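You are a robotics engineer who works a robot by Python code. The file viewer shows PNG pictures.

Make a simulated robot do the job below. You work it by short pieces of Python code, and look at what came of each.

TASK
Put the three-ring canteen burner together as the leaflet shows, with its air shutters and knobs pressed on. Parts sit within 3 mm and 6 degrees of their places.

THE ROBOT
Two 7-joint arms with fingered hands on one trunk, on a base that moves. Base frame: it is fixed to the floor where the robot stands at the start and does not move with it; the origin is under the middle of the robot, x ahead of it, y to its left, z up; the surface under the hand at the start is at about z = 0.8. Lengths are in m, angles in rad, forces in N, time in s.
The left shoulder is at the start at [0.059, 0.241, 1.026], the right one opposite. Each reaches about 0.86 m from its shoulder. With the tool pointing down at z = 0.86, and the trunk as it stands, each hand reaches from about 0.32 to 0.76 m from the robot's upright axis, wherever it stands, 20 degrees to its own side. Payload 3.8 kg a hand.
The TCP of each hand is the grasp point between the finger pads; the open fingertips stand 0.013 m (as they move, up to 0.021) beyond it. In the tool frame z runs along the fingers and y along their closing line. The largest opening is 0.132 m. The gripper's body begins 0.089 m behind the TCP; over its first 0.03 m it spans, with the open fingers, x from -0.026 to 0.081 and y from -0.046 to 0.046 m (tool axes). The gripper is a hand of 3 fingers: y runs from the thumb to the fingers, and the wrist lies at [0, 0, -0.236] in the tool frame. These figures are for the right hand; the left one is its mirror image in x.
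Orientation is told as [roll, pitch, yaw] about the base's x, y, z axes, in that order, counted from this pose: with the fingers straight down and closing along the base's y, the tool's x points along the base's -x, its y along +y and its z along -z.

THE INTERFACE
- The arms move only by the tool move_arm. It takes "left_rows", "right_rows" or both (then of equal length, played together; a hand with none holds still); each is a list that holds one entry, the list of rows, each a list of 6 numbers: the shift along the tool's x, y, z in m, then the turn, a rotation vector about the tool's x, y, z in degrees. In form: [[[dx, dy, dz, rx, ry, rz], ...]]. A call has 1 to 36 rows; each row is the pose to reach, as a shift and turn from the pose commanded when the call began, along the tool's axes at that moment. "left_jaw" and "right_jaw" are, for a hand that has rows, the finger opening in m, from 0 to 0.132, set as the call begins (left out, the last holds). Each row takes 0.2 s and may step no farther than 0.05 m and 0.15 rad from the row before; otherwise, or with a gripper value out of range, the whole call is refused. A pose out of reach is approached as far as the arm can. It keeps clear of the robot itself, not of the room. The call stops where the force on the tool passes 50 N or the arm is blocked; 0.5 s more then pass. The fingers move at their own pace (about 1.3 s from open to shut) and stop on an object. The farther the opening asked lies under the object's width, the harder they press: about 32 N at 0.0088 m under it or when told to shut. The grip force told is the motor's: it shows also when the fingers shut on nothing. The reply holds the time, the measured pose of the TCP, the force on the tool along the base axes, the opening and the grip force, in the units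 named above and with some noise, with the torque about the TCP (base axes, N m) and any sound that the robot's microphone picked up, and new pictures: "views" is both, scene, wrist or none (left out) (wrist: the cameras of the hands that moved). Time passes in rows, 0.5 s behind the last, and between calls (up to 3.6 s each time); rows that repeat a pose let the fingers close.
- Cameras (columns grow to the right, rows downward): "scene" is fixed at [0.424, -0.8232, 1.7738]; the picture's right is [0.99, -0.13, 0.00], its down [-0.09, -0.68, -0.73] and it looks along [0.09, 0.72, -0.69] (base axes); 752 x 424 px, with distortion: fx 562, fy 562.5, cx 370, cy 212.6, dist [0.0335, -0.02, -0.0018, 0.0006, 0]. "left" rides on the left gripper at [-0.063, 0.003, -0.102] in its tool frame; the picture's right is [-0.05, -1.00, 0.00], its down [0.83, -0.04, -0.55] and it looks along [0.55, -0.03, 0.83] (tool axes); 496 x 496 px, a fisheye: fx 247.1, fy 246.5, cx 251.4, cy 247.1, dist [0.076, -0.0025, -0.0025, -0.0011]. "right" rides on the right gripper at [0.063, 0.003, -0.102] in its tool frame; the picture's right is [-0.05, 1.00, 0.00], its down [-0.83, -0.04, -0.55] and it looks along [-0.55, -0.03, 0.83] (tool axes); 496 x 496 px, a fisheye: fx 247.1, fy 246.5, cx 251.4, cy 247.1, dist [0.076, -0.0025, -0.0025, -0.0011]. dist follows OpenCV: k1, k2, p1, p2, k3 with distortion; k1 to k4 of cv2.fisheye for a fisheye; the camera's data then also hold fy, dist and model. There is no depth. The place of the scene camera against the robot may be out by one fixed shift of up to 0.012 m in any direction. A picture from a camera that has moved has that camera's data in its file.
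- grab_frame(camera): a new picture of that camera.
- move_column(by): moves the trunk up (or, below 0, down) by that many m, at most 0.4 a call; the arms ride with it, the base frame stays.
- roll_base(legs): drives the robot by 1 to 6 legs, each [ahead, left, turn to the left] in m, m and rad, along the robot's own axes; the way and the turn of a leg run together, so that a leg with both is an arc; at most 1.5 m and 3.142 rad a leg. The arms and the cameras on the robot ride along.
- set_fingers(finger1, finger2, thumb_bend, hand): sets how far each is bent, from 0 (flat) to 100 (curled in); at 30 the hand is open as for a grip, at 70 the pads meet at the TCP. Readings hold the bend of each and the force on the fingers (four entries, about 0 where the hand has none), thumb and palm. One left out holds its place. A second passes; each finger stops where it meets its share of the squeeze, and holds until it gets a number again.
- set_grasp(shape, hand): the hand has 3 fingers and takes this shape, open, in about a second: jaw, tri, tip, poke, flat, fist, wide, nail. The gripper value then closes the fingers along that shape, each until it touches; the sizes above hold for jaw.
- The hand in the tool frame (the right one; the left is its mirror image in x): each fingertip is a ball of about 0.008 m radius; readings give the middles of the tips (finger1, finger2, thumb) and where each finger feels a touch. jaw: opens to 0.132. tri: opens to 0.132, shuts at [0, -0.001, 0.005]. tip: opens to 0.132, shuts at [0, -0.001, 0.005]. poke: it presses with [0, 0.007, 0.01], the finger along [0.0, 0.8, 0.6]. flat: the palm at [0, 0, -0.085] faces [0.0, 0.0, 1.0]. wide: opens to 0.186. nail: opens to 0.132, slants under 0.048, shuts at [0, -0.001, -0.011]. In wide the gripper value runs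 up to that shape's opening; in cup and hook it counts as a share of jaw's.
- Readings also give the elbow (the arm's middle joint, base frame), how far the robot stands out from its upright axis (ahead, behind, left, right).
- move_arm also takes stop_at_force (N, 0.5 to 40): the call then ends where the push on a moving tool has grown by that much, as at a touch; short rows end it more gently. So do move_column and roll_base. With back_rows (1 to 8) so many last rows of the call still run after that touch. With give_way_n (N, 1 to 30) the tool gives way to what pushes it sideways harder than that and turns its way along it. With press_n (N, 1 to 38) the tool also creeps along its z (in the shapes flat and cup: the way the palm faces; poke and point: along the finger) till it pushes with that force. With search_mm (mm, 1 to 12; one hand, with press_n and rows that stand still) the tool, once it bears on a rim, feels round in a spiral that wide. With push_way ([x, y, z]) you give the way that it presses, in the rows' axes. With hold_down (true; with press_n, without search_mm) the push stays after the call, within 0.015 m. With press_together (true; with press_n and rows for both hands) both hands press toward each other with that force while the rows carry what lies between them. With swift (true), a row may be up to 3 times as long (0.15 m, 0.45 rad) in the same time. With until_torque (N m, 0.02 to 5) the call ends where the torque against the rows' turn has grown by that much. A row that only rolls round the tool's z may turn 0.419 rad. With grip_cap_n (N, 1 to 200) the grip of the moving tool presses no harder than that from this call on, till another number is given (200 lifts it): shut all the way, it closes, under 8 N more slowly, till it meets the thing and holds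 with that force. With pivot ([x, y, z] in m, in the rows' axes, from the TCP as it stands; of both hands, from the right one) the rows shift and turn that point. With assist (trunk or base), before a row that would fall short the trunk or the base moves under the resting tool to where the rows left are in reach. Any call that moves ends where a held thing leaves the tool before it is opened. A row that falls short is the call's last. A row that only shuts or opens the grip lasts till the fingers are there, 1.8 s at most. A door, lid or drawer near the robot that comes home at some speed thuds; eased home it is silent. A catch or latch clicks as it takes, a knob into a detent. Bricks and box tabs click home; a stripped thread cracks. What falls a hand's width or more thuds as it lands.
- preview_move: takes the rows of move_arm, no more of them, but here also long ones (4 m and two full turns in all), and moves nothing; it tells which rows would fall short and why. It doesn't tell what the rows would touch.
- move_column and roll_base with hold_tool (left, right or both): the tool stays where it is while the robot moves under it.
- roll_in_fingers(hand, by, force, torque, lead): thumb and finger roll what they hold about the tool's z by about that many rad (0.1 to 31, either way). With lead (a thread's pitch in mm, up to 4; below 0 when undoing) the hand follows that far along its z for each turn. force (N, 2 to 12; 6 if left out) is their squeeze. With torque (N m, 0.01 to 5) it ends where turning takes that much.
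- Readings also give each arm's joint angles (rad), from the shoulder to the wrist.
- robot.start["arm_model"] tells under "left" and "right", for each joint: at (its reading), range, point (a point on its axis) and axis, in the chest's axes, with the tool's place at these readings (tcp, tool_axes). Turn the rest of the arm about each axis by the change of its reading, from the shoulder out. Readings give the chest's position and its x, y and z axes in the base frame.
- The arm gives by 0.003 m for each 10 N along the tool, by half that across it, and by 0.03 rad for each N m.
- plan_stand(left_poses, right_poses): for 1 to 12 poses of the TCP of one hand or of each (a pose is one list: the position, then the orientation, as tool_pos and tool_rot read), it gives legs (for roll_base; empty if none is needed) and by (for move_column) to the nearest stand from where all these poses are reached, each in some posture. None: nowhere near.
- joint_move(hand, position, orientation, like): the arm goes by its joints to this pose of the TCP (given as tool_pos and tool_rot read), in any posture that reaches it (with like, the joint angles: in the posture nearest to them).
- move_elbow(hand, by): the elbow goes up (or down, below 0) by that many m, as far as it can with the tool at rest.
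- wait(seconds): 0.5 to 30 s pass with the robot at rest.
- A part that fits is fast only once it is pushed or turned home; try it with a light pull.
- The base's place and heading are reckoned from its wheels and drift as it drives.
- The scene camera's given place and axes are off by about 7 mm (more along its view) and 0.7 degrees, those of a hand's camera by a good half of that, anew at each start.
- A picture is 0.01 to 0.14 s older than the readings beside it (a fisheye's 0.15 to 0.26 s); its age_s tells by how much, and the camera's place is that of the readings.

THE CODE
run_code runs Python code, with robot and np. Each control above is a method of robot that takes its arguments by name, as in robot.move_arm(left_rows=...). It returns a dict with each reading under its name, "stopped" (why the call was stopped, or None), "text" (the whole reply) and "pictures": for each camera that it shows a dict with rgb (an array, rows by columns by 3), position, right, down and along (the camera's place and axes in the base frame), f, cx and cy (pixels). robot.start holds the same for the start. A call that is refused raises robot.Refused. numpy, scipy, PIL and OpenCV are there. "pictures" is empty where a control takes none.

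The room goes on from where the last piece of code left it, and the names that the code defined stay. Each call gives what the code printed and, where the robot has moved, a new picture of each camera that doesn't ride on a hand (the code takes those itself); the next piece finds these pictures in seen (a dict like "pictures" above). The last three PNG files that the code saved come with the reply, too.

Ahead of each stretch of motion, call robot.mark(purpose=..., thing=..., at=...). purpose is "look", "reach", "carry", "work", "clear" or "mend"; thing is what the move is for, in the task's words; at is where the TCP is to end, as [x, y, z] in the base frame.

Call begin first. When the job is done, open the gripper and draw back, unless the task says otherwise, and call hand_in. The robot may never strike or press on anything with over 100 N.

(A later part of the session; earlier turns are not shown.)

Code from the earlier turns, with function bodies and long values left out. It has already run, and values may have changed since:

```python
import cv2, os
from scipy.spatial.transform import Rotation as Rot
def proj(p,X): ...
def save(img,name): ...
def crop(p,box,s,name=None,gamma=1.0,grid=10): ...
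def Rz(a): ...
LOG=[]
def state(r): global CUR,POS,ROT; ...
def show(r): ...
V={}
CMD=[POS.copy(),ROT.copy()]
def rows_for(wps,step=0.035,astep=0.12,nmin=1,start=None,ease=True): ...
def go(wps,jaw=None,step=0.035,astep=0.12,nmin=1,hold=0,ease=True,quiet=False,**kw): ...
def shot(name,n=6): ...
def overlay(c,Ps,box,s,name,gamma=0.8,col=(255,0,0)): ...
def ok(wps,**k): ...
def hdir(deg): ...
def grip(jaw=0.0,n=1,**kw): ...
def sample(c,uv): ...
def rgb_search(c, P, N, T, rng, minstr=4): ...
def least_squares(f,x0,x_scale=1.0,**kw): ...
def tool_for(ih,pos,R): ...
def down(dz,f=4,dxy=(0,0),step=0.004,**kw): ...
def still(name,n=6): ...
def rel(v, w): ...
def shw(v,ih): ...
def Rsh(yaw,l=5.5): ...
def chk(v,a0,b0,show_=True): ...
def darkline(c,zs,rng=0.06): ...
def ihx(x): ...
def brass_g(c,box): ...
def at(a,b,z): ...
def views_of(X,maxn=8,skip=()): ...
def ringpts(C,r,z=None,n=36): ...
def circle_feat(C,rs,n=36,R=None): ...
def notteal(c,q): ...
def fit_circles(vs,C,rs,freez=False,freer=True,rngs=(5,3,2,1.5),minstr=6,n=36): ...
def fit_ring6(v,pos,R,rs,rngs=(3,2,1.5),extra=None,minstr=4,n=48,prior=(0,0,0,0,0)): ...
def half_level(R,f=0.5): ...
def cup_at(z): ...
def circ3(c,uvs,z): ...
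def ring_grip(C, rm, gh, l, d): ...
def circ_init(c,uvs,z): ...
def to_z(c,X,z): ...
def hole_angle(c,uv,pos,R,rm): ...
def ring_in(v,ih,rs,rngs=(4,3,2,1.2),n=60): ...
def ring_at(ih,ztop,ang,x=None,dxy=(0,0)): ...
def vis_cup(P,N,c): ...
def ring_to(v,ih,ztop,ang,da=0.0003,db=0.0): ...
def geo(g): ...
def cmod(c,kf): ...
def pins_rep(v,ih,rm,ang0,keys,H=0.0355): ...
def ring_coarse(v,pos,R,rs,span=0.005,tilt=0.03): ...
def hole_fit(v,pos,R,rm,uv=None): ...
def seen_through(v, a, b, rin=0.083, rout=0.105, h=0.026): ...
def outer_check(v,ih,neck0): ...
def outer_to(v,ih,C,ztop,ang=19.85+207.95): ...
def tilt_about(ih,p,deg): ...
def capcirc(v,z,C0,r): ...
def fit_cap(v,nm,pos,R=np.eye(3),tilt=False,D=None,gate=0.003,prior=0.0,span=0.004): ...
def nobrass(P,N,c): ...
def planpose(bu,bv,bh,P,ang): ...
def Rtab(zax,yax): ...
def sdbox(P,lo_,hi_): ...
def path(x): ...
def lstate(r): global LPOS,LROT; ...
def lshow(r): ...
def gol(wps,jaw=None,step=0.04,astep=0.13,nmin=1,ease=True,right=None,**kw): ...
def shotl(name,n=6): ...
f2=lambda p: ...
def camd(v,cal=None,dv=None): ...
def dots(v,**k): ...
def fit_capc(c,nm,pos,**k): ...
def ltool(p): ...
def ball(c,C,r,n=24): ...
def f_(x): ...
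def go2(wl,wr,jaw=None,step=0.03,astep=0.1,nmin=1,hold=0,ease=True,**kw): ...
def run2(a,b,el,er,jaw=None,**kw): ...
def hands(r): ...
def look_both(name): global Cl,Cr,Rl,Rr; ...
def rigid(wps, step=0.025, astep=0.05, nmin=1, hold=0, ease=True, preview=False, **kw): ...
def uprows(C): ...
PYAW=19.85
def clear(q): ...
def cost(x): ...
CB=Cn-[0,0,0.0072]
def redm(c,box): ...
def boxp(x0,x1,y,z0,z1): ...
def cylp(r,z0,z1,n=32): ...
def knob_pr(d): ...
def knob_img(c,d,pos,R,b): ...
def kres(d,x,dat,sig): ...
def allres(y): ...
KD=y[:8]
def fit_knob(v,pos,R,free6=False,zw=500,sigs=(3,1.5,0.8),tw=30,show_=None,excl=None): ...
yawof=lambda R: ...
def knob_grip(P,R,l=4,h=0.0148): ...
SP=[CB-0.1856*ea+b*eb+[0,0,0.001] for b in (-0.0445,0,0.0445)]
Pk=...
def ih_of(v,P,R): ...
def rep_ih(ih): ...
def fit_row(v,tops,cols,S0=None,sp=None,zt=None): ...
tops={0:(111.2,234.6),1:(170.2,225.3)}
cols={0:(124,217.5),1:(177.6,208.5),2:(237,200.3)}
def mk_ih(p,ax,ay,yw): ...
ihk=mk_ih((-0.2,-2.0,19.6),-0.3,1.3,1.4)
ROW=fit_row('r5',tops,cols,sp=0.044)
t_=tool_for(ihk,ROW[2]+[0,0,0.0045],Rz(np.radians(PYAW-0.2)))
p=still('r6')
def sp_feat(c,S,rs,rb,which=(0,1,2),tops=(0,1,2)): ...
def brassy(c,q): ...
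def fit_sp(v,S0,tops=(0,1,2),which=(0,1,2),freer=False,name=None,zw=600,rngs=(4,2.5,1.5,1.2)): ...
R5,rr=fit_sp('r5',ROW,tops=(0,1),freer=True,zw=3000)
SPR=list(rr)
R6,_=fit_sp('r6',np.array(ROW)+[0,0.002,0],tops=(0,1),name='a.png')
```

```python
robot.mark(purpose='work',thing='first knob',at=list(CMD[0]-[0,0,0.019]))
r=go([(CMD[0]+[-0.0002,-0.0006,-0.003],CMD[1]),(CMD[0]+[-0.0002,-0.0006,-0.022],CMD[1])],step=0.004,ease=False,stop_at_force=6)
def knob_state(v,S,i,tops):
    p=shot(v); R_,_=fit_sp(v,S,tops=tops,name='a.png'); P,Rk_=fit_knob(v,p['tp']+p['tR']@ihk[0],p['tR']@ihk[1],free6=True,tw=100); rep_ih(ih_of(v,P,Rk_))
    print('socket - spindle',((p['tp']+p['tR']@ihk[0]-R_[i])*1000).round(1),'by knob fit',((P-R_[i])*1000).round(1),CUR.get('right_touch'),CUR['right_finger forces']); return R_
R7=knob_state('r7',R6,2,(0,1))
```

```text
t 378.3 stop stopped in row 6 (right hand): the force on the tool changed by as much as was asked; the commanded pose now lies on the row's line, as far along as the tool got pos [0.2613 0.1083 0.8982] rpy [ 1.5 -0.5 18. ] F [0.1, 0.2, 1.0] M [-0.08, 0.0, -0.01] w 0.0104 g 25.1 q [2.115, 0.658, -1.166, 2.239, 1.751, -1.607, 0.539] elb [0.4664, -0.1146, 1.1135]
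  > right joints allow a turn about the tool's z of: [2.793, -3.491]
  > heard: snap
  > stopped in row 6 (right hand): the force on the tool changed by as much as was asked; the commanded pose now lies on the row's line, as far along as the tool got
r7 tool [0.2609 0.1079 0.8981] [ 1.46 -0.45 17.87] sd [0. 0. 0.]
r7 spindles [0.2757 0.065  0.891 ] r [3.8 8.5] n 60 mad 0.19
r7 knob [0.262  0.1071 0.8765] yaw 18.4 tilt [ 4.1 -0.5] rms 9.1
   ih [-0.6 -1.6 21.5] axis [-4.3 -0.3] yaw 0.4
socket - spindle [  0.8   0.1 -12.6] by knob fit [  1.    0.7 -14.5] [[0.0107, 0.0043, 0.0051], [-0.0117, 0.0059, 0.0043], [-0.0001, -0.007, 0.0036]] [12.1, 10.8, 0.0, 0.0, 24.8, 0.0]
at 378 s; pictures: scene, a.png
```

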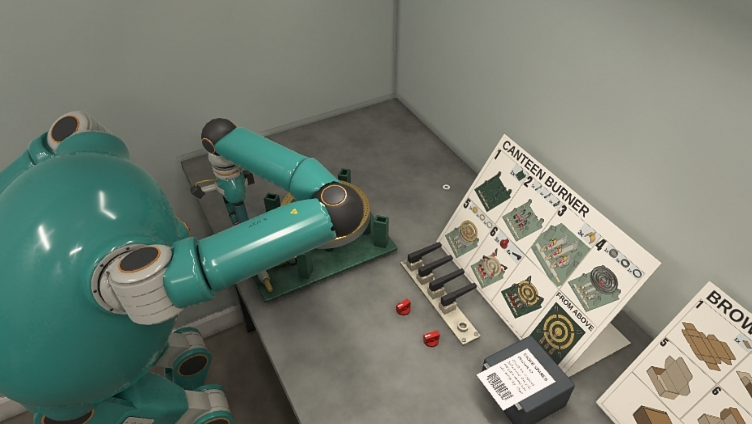

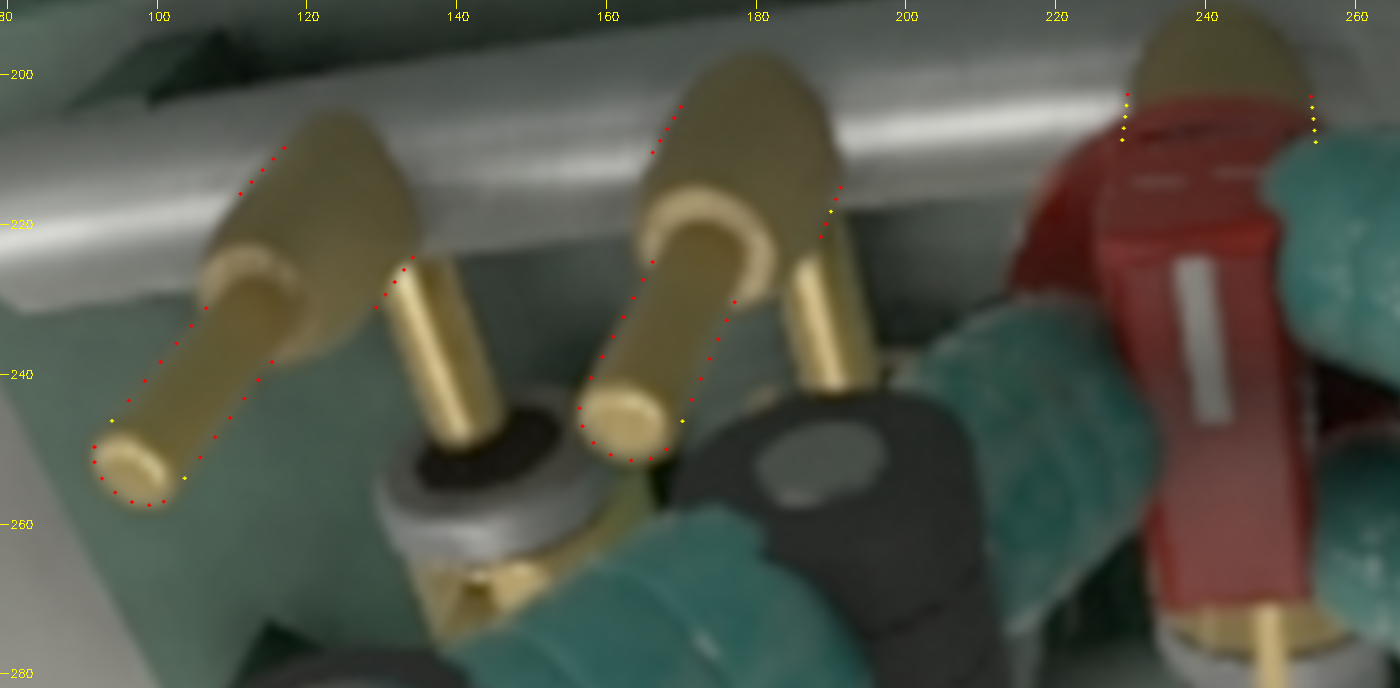

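```python
r=down(0.006,f=12,step=0.003)
R8=knob_state('r8',R7,2,(0,1))
```

```text
t 379.2 stop None pos [0.2611 0.1082 0.8977] rpy [ 1.5 -0.7 17.9] F [0.7, 0.6, 13.8] M [-0.1, -0.06, -0.05] w 0.0104 g 24.9 q [2.114, 0.658, -1.168, 2.241, 1.745, -1.606, 0.543] elb [0.4689, -0.1148, 1.1129]
  > right joints allow a turn about the tool's z of: [2.443, -3.491]
  err mm [-0.2 -0.1  5.5] deg [ 0.09 -0.27 -0.11]
r8 tool [0.2612 0.1072 0.8981] [ 1.61 -0.63 17.95] sd [0. 0. 0.]
r8 spindles [0.2765 0.0643 0.8912] r [3.8 8.5] n 60 mad 0.16
r8 knob [0.2623 0.1066 0.8771] yaw 18.3 tilt [ 4.8 -1.2] rms 8.4
   ih [-0.5 -1.5 20.9] axis [-4.9 -1. ] yaw 0.2
socket - spindle [  0.3   0.2 -12.8] by knob fit [  0.5   0.8 -14.1] [[0.0112, 0.0054, 0.005], [-0.0116, 0.0064, 0.0046], [-0.0004, -0.0069, 0.0046]] [13.7, 11.3, 0.0, 0.0, 29.3, 0.1]
at 379 s; pictures: scene, a.png
```

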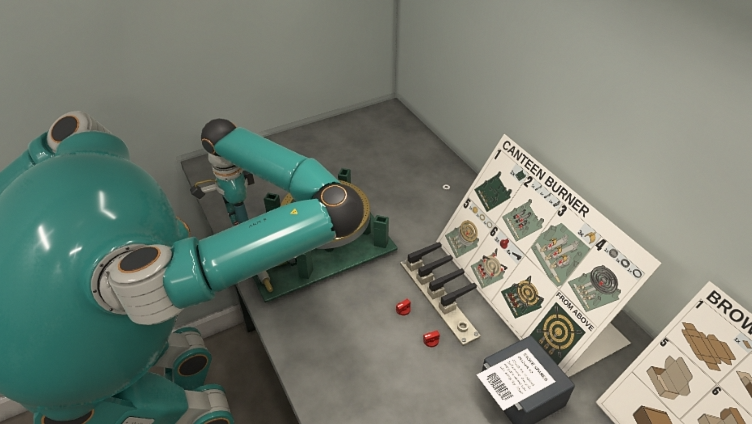

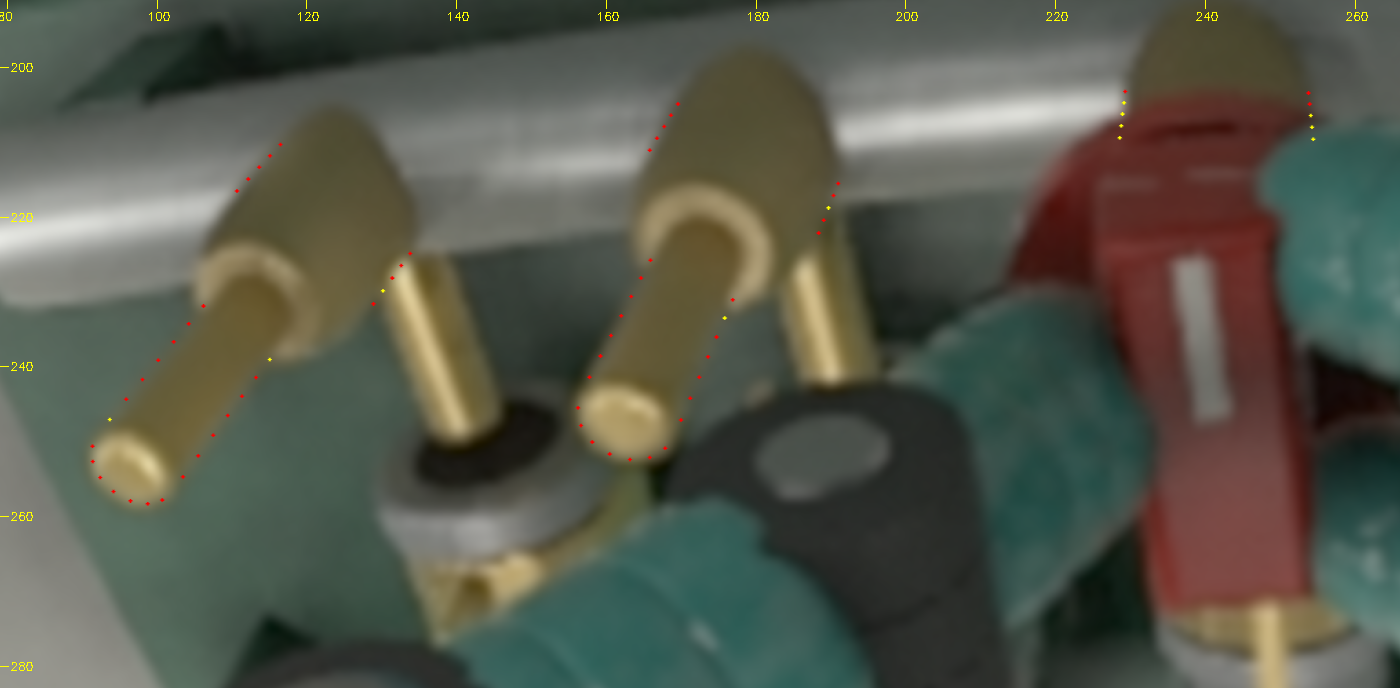

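```python
K2=np.array([0.5925,-0.1085,0.8006]); g=knob_grip(K2,Rz(np.radians(29)),l=2)
p0=CMD[0]+[0,0,0.005]
w=[(p0,CMD[1]),(p0+[0,0,0.012],CMD[1]),(p0+[0.004,-0.002,0.035],CMD[1]),(np.array([0.40,0.02,0.945]),Rsh(22,2)),(np.array([0.55,-0.085,0.915]),g[1]),(g[0]+[-0.003,0,0.055],g[1]),(g[0]+[0,0,0.028],g[1])]
def leave(w,jaw,pre=2,**kw):
    # first waypoint is held while the fingers open
    rows=rows_for(w[:1],nmin=1,ease=False)[-1:]*pre
    p0_,R0_=CMD; rest=rows_for(w[1:],start=list(w[0]))
    for rw in rest:
        P=w[0][0]+w[0][1]@rw[:3]; R_=w[0][1]@Rot.from_rotvec(np.radians(rw[3:])).as_matrix()
        rows.append(list(map(float,np.r_[R0_.T@(P-p0_),np.degrees(Rot.from_matrix(R0_.T@R_).as_rotvec())])))
    t=robot.preview_move(right_rows=[rows])['text']
    if 'every row' not in t: print(t); return None
    r=robot.move_arm(right_rows=[rows],right_jaw=float(jaw),**kw); LOG.append(r['text']); show(r)
    CMD[:]=[np.array(w[-1][0],float),w[-1][1].copy()] if r['stopped'] is None else [POS.copy(),ROT.copy()]
    return r
robot.mark(purpose='reach',thing='second knob',at=list(g[0]))
if leave(w,0.026):
    p=still('s1'); Pk,Rk=fit_knob('s1',K2,Rz(np.radians(29)),zw=1000,show_='a.png')
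    save(cv2.resize(p['rgb'],None,fx=2,fy=2,interpolation=cv2.INTER_CUBIC).clip(0,255).astype(np.uint8),'b.png')
```

```text
t 383.4 stop None pos [ 0.5923 -0.1095  0.8487] rpy [ 1.9  0.2 29.3] F [0.1, -0.5, -0.3] M [0.01, 0.0, 0.0] w 0.0257 g 0.1 q [1.611, 1.374, -1.007, 1.719, 1.632, -1.59, -0.984] elb [0.4322, -0.3635, 1.0746]
  > right joints allow a turn about the tool's z of: [4.014, -1.92]
F [0.3, -0.2, 0.1] M [0.02, 0.01, 0.02] w 0.0257 g 0.0
s1 tool [ 0.5904 -0.1085  0.849 ] [ 1.92  0.22 29.31] sd [0. 0. 0.]
s1 knob [ 0.5932 -0.1104  0.8005] yaw 28.4 tilt [0. 0.] rms 2.3
at 384 s; pictures: scene, a.png, b.png
```

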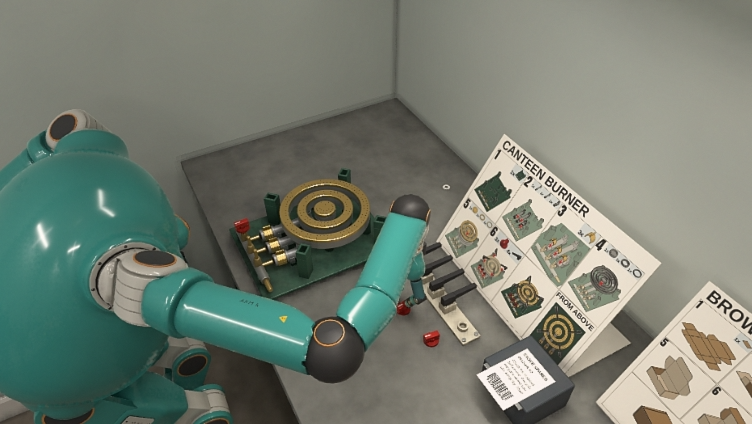

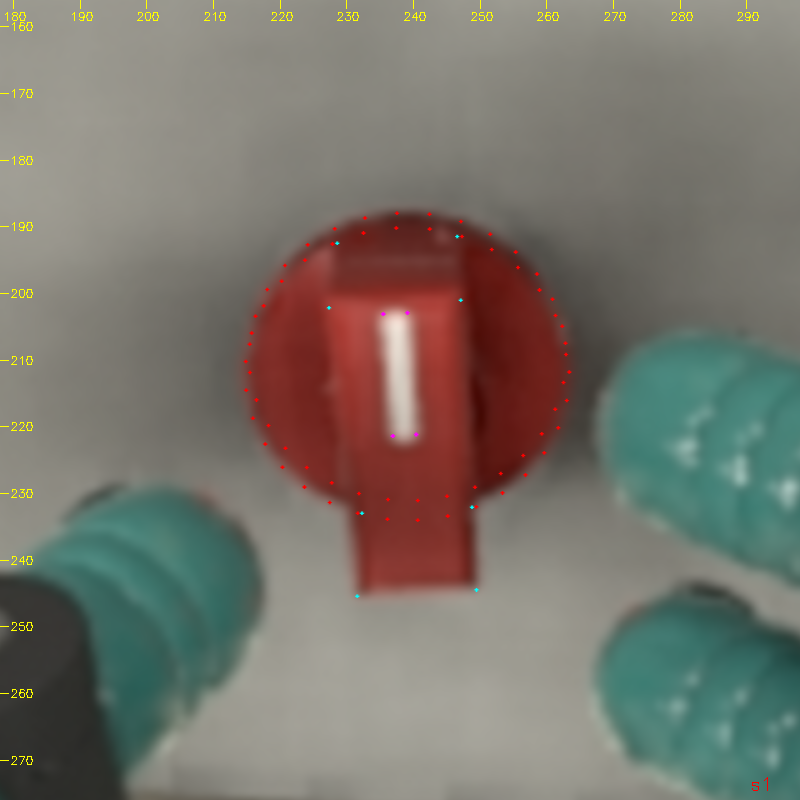

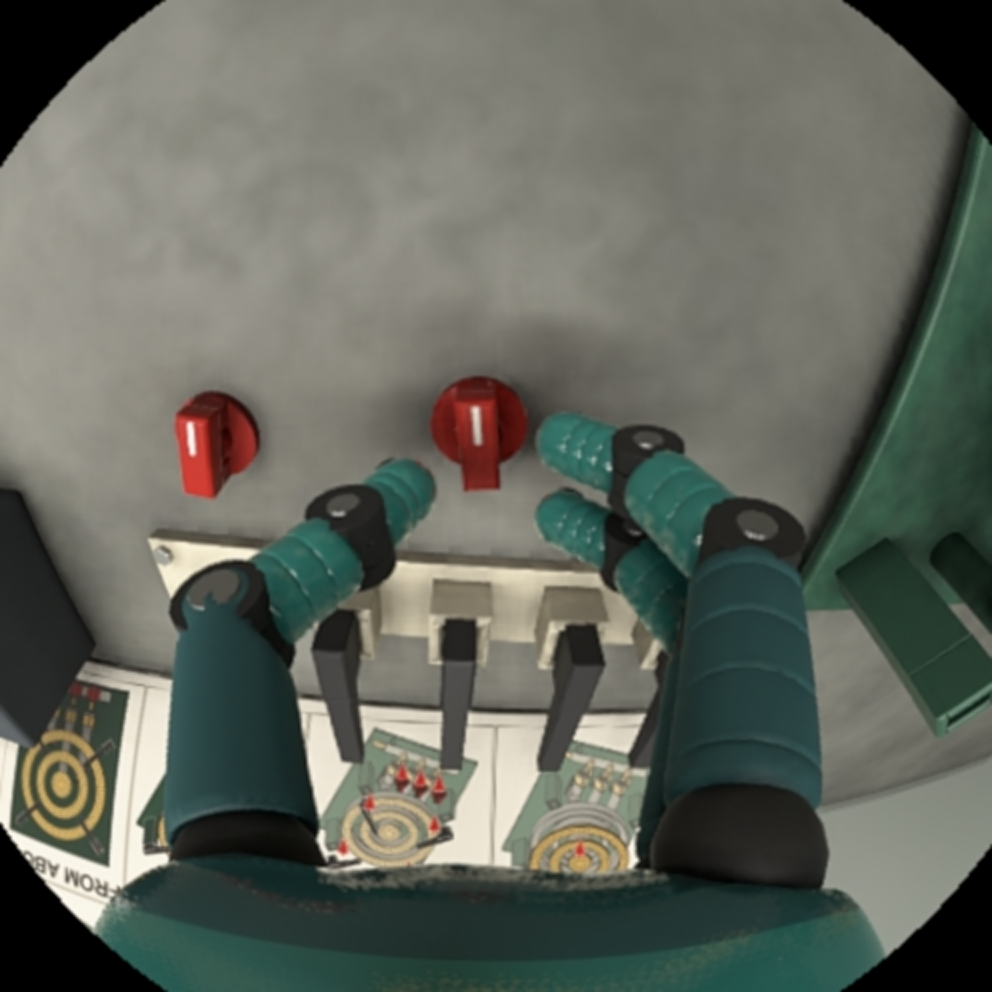

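```python
def knob_grip(P,R,l=1.5,h=0.0148):
    Rt=Rsh(yawof(R)-0.7,l); return P+[0,0,h]-Rt@[0,-0.0013,0.0045],Rt
def take_knob(v0,v1,v2,Pk,Rk):
    g=knob_grip(Pk,Rk)
    r=go([rel(v0,(g[0]+[0,0,0.014],g[1])),rel(v0,g)],step=0.01,nmin=4,hold=1)
    p=shot(v1); Pk,Rk=fit_knob(v1,Pk,Rk); e=(Pk+[0,0,0.0148]-p['tp'])@p['tR']*1000; print('in hand',e.round(1)); ih0=ih_of(v1,Pk,Rk); rep_ih(ih0)
    if abs(e[0])>1.6 or abs(e[1]+1.3)>2.5 or abs(e[2]-4.5)>1.6: return Pk,Rk,None
    r=grip(0,n=4,grip_cap_n=25); print(r['right_touch'])
    p=shot(v2); P2,R2=fit_knob(v2,Pk,Rk,free6=True,tw=100,show_='a.png'); rep_ih(ih_of(v2,P2,R2))
    save(np.hstack([crop(V[v],(205,195,280,280),6,None,0.6,10) for v in [v1,v2,'r4']]),'b.png')
    return Pk,Rk,ih0
Pk,Rk,ih0=take_knob('s1','s2','s3',Pk,Rk)
```

```text
t 385.1 stop None pos [ 0.5943 -0.1089  0.819 ] rpy [ 1.6 -0.2 27.7] F [-1.2, 0.2, -0.7] M [0.01, 0.03, 0.01] w 0.0257 g 0.1 q [1.562, 1.358, -1.021, 1.717, 1.587, -1.532, -0.96] elb [0.4298, -0.3672, 1.0619]
  > right joints allow a turn about the tool's z of: [3.84, -1.92]
  err mm [-0.3  0.2  0.4] deg [-0.    0.05  0.31]
s2 tool [ 0.593  -0.1101  0.8201] [ 1.65 -0.23 27.76] sd [0. 0. 0.]
s2 knob [ 0.5934 -0.1115  0.799 ] yaw 28.3 tilt [0. 0.] rms 4.4
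in hand [ 0.3 -1.5  6.3]
   ih [ 0.4 -2.  21.1] axis [-0.2  1.6] yaw 0.5
at 385 s; pictures: scene
```

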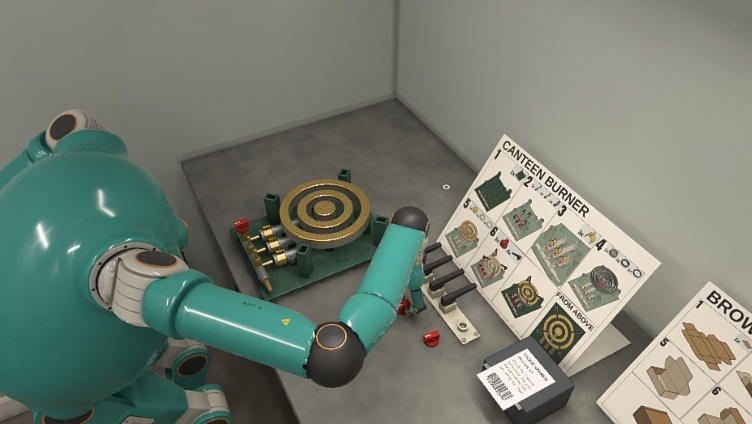

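```python
r=go([(CMD[0]-[0,0,0.0013],CMD[1])],jaw=0.0,hold=3,grip_cap_n=25); print(r['right_touch'])
p=shot('s3'); P2,R2=fit_knob('s3',Pk,Rk,free6=True,tw=100,show_='a.png'); rep_ih(ih_of('s3',P2,R2))
save(np.hstack([crop(V[v],(205,195,280,280),6,None,0.6,10) for v in ['s2','s3','r4']]),'b.png')
```

```text
t 386.4 stop None pos [ 0.5942 -0.1089  0.8185] rpy [ 1.6 -0.2 27.7] F [0.3, -0.2, 0.2] M [-0.04, 0.01, -0.04] w 0.0088 g 17.4 q [1.56, 1.358, -1.021, 1.719, 1.585, -1.532, -0.96] elb [0.4298, -0.3672, 1.0619]
  > right joints allow a turn about the tool's z of: [3.84, -1.92]
  err mm [-0.4  0.2  1.2] deg [-0.    0.05  0.31]
[[0.0107, 0.0079, 0.0075], [-0.011, 0.0054, 0.0047], [0.0, -0.0108, 0.0099]]
s3 tool [ 0.5929 -0.1093  0.8195] [ 1.5  -0.12 27.72] sd [0. 0. 0.]
s3 knob [ 0.5936 -0.1101  0.8009] yaw 24.5 tilt [ 1.6 -0.3] rms 7.3
   ih [-0.2 -1.6 18.5] axis [-1.4  0.5] yaw -3.2
at 386 s; pictures: scene, a.png, b.png
```

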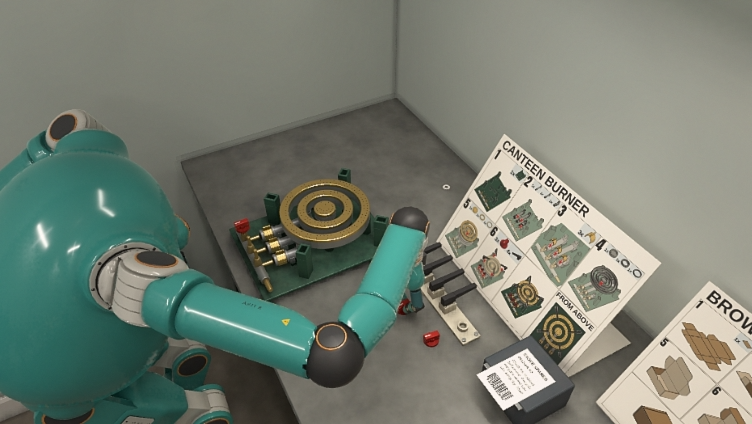

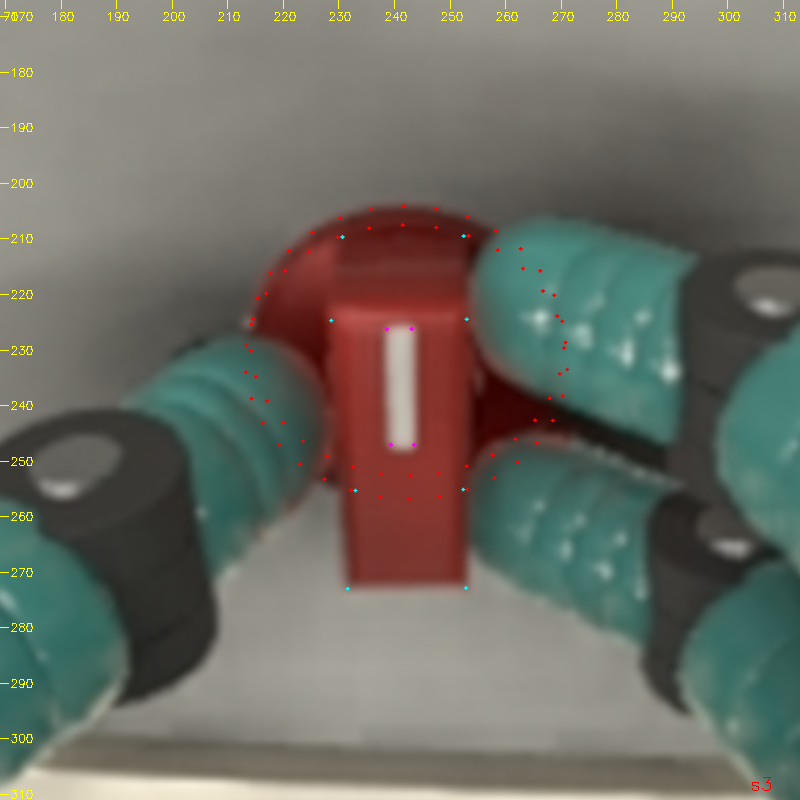

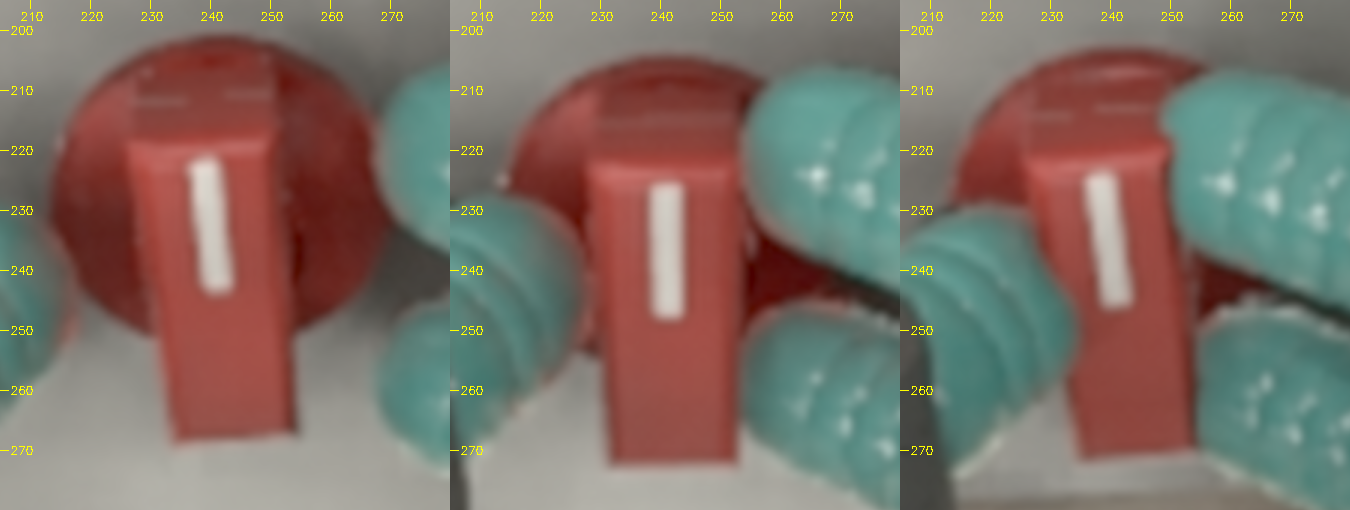

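```python
p=still('s4'); r=CUR; print(r['right_touch'],r['right_fingertips'],r['right_finger forces'])
P2,R2=fit_knob('s4',Pk,Rk,free6=True,tw=100,show_='a.png'); rep_ih(ih_of('s4',P2,R2))
save(np.hstack([crop(V[v],(205,195,280,280),6,None,0.6,10) for v in ['s3','s4','r4']]),'b.png')
```

```text
F [-1.4, -0.5, 0.6] M [-0.03, 0.05, -0.01] w 0.0088 g 18.1
s4 tool [ 0.5929 -0.1094  0.8196] [ 1.47 -0.11 27.71] sd [0. 0. 0.]
[[0.0112, 0.0076, 0.0078], [-0.0112, 0.006, 0.0057], [-0.0012, -0.0109, 0.0109]] [[0.0119, 0.0119, 0.0046], [-0.0118, 0.012, 0.0055], [0.0003, -0.013, 0.0042]] [9.7, 7.4, 0.0, 0.0, 15.9, 0.1]
s4 knob [ 0.5934 -0.109   0.8005] yaw 26.6 tilt [ 2.  -1.9] rms 5.4
   ih [-0.6 -0.4 19. ] axis [-1.  -1.1] yaw -1.1
at 387 s; pictures: scene, a.png, b.png
```

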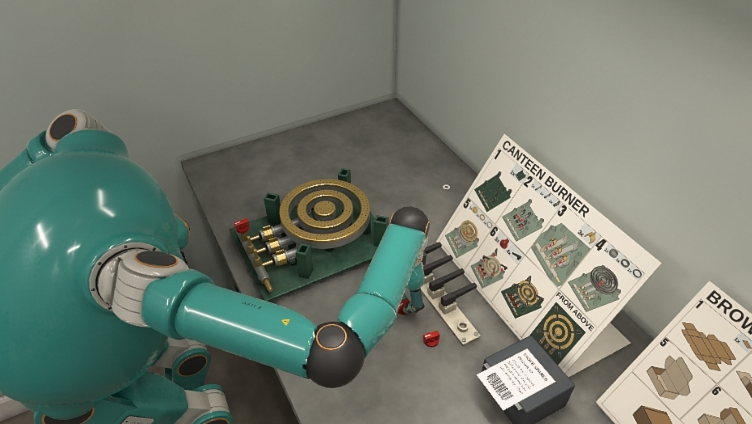

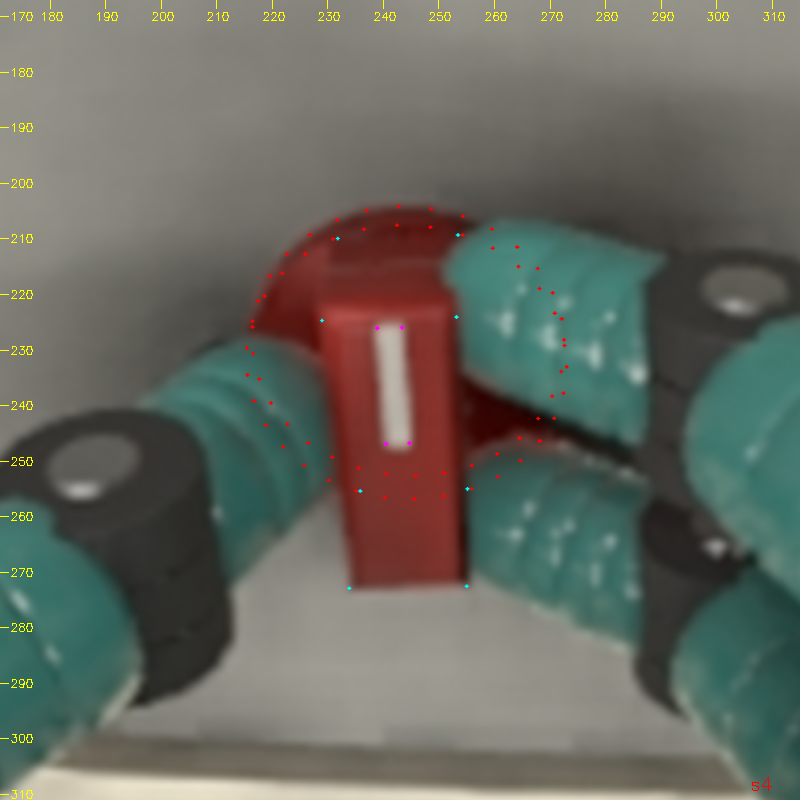

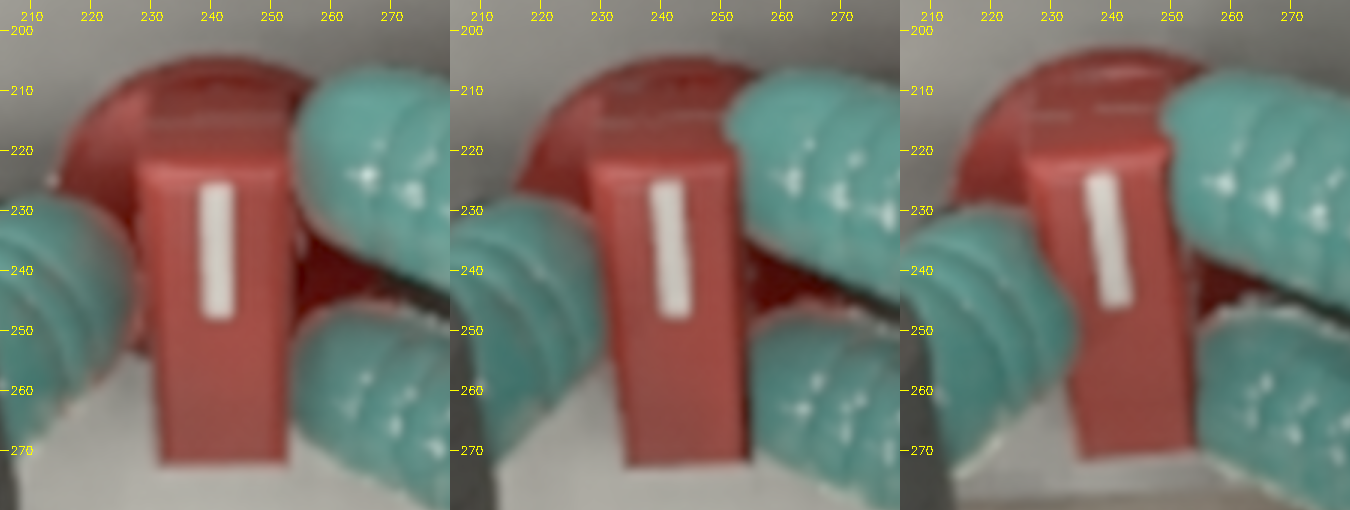

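```python
ihk=mk_ih((-0.3,-0.4,18.7),-0.2,-1.1,-1.0)
SPW=np.array(R6)+[0.0004,0,0]
def carry_knob(i,thing):
    ph,Rh=tool_for(ihk,SPW[i]+[0,0,0.014],Rz(np.radians(PYAW-0.2)))
    a=CMD[0].copy(); d=ph-a; d[2]=0
    w=[(a+[-0.002,0,0.045],CMD[1]),(np.r_[(a+0.15*d)[:2],0.92],Rh),(np.r_[(a+0.55*d)[:2],0.945],Rh),(np.r_[(a+0.92*d)[:2],ph[2]+0.014],Rh),(ph,Rh)]
    if ok(w):
        robot.mark(purpose='carry',thing=thing,at=list(ph-[0,0,0.027])); go(w); return True
if carry_knob(1,'second knob'):
    p=still('s5'); print(CUR['right_touch'])
    S5_=knob_state('s5',SPW,1,(0,))
    P2,R2=fit_knob('s5',SPW[2]-[0,0,0.0128],Rz(np.radians(19.6)),zw=300,excl=[q@ (p['tR']@ihk[1]).T+p['tp']+p['tR']@ihk[0] for q in knob_pr(KD*1.15)[0]])
    save(np.hstack([crop(V[v],(205,195,280,280),6,None,0.6,10) for v in ['s4','s5']]),'b.png'); crop(p,(140,150,360,290),5,'c.png',0.7,20)
```

```text
t 390.2 stop None pos [0.2747 0.0669 0.9241] rpy [-1.4 -0.2 20.7] F [0.1, 0.4, -0.5] M [0.02, 0.01, -0.02] w 0.0086 g 17.9 q [2.084, 0.745, -1.072, 2.306, 1.847, -1.705, 0.483] elb [0.4737, -0.1455, 1.1212]
  > right joints allow a turn about the tool's z of: [2.618, -3.491]
  err mm [0.1 0.6 0.1] deg [-0.3  -0.14  0.03]
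F [0.4, 0.4, -0.7] M [-0.03, 0.01, -0.02] w 0.0086 g 17.6
s5 tool [0.2738 0.0656 0.9234] [-1.38 -0.1  20.65] sd [0. 0. 0.]
[[0.0119, 0.0055, 0.0058], [-0.012, 0.0057, 0.0051], [0.0008, -0.0074, 0.0051]]
s5 tool [0.2738 0.0656 0.9234] [-1.38 -0.1  20.65] sd [0. 0. 0.]
s5 spindles [0.2761 0.0645 0.891 ] r [3.8 8.5] n 38 mad 0.15
s5 knob [0.275  0.0658 0.9041] yaw 20.6 tilt [ 2.6 -3.6] rms 17.8
   ih [-1.1  0.3 19.3] axis [-1.2 -5.6] yaw -0.1
socket - spindle [-1.7  0.4 13.7] by knob fit [-1.1  1.3 13.1] [[0.0119, 0.0055, 0.0058], [-0.012, 0.0057, 0.0051], [0.0008, -0.0074, 0.0051]] [8.5, 7.7, 0.1, 0.0, 17.1, 0.1]
s5 knob [0.2651 0.1111 0.8679] yaw 21.6 tilt [0. 0.] rms 18.1
at 391 s; pictures: scene, a.png, b.png, c.png
```

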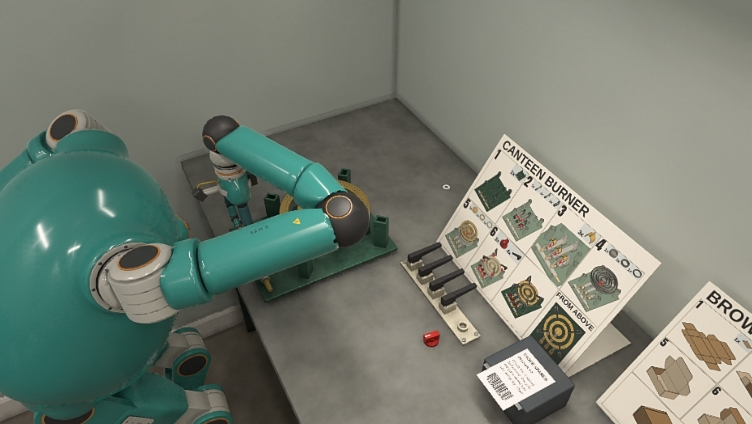

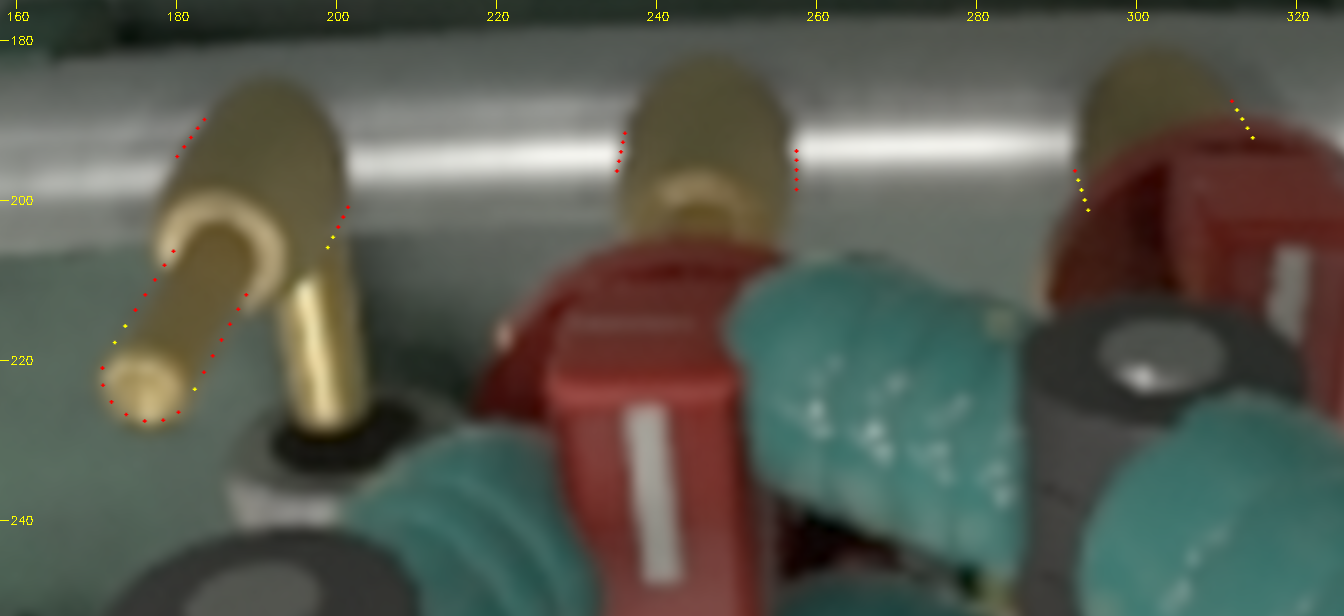

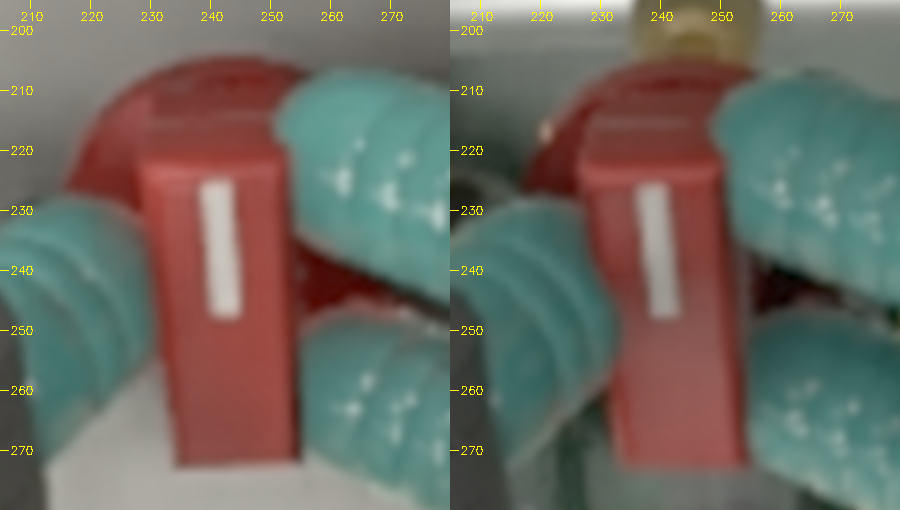

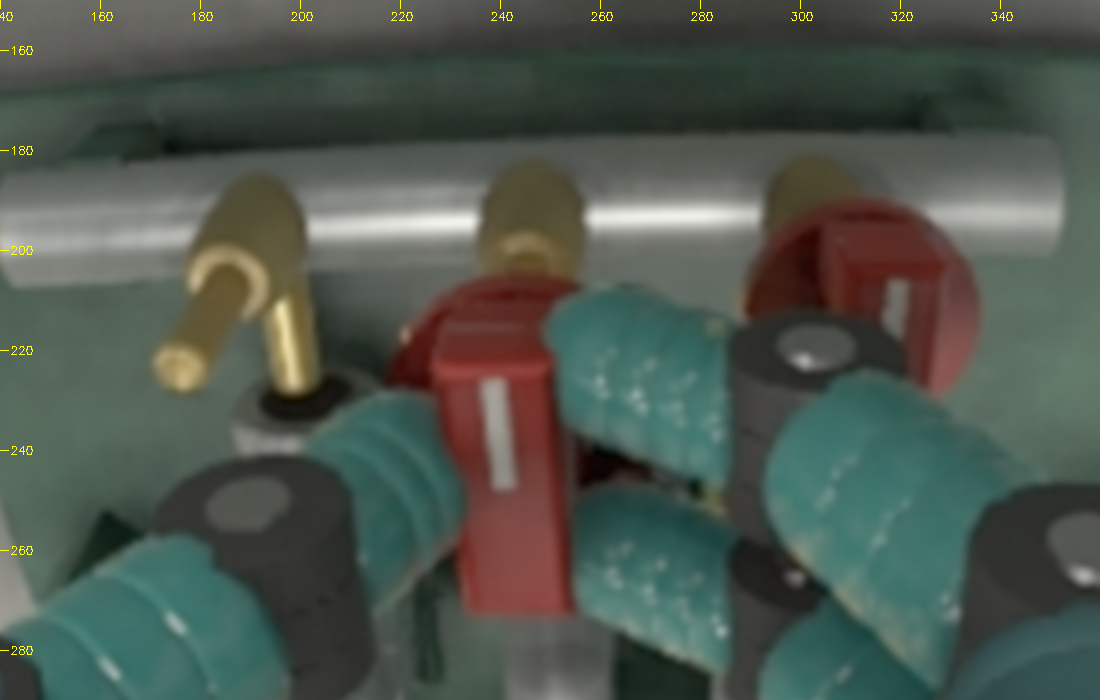

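```python
ihk=mk_ih((-0.7,0.3,18.8),-0.3,-5.7,-0.3)
t_=tool_for(ihk,S5_[1]+[0.0004,0,0.0045],Rz(np.radians(PYAW-0.2)))
go([rel('s5',t_)],step=0.005,nmin=3,hold=2)
S6_=knob_state('s6',S5_,1,(0,))
save(np.hstack([crop(V[v],(205,195,280,280),6,None,0.6,10) for v in ['s5','s6']]),'b.png')
```

```text
t 391.8 stop None pos [0.2763 0.065  0.9154] rpy [-5.7 -0.5 19.9] F [0.9, -0.7, -0.6] M [0.01, 0.01, -0.01] w 0.0086 g 17.4 q [2.1, 0.702, -1.121, 2.272, 1.848, -1.742, 0.506] elb [0.4699, -0.1295, 1.1206]
  > right joints allow a turn about the tool's z of: [2.618, -3.491]
  err mm [ 0.3 -1.5  0.6] deg [-0.29 -0.17 -0.08]
s6 tool [0.2735 0.0643 0.9166] [-5.75 -0.42 19.93] sd [0. 0. 0.]
s6 spindles [0.2748 0.0643 0.892 ] r [3.8 8.5] n 40 mad 0.22
s6 knob [0.2757 0.0631 0.8968] yaw 19.2 tilt [0.3 0.1] rms 11.4
   ih [-1.5  0.2 19.9] axis [-0.7 -5.7] yaw -0.7
socket - spindle [ 0.1 -1.2  5.8] by knob fit [ 0.9 -1.2  4.7] [[0.0106, 0.006, 0.0047], [-0.0118, 0.0065, 0.0054], [0.0006, -0.0072, 0.0045]] [8.6, 7.7, 0.1, 0.0, 17.1, 0.0]
at 392 s; pictures: scene, a.png, b.png
```

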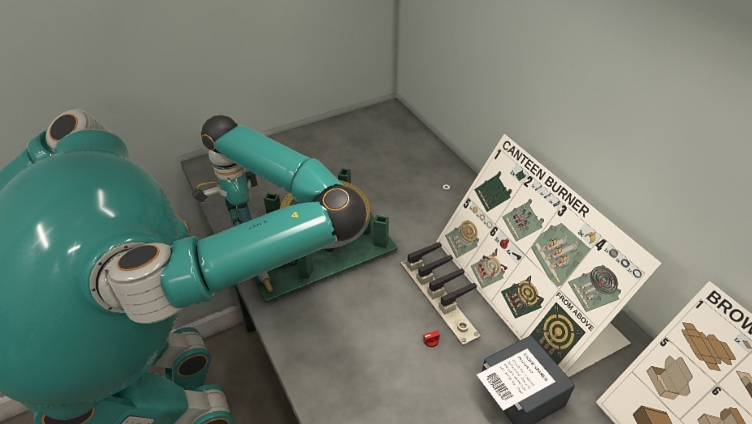

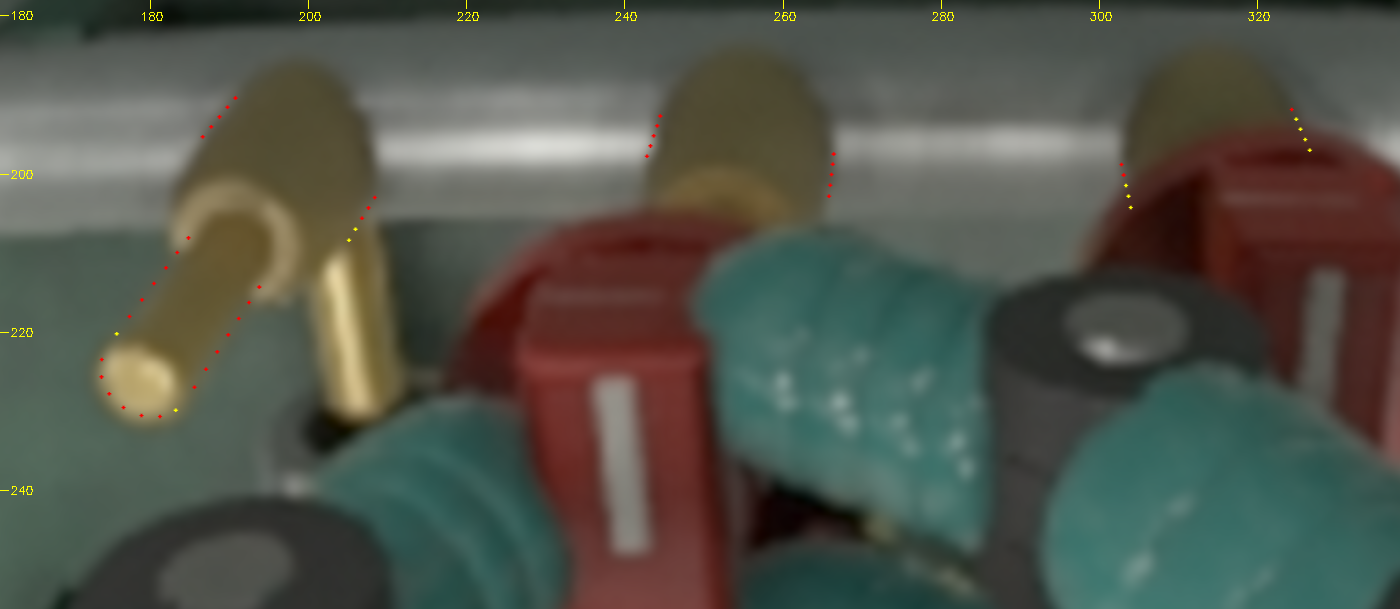

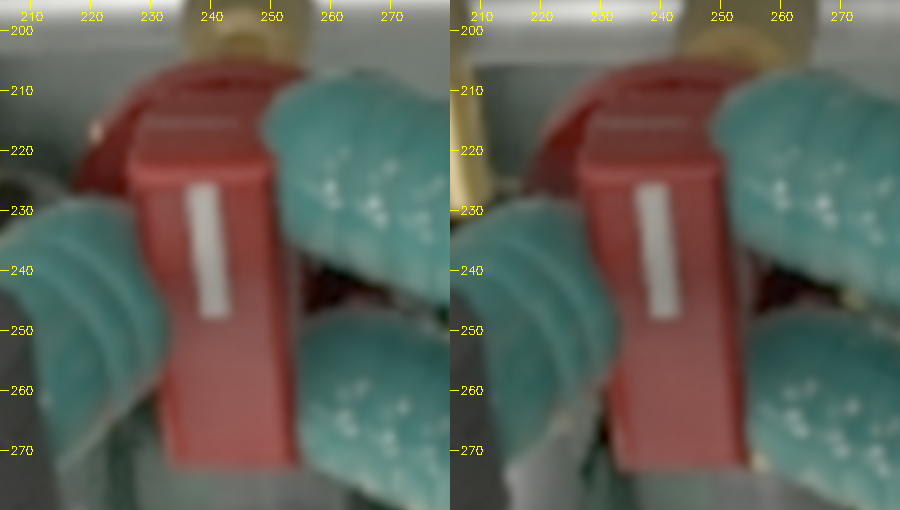

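```python
robot.mark(purpose='work',thing='second knob',at=list(CMD[0]-[0,0,0.0185]))
r=go([(CMD[0]+[0.0,0.0013,-0.003],CMD[1]),(CMD[0]+[0.0,0.0013,-0.024],CMD[1])],step=0.004,ease=False,stop_at_force=8)
S7_=knob_state('s7',S6_,1,(0,))
save(np.hstack([crop(V[v],(205,195,280,280),6,None,0.6,10) for v in ['s6','s7']]),'b.png')
```

```text
t 393.9 stop stopped in row 7 (right hand): the force on the tool changed by as much as was asked; the commanded pose now lies on the row's line, as far along as the tool got pos [0.275  0.0669 0.8985] rpy [-5.6 -0.4 19.9] F [0.8, -0.7, 1.2] M [-0.02, 0.01, -0.07] w 0.0087 g 24.5 q [2.068, 0.691, -1.152, 2.279, 1.796, -1.728, 0.508] elb [0.4705, -0.1283, 1.1066]
  > right joints allow a turn about the tool's z of: [2.618, -3.491]
  > heard: snap
  > stopped in row 7 (right hand): the force on the tool changed by as much as was asked; the commanded pose now lies on the row's line, as far along as the tool got
s7 tool [0.2751 0.0671 0.8977] [-5.65 -0.35 19.94] sd [0. 0. 0.]
s7 spindles [0.2757 0.0658 0.8915] r [3.8 8.5] n 38 mad 0.19
s7 knob [0.2776 0.0655 0.8774] yaw 20.1 tilt [1.  0.6] rms 8.6
   ih [-1.7 -0.4 20.4] axis [-1.5 -5.5] yaw 0.4
socket - spindle [  0.7   0.2 -12.6] by knob fit [  1.9  -0.3 -14.1] [[0.0108, 0.0039, 0.0052], [-0.0118, 0.0057, 0.0037], [0.0003, -0.0064, 0.0052]] [11.2, 9.5, 0.0, 0.0, 23.1, 0.0]
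at 394 s; pictures: scene, a.png, b.png
```

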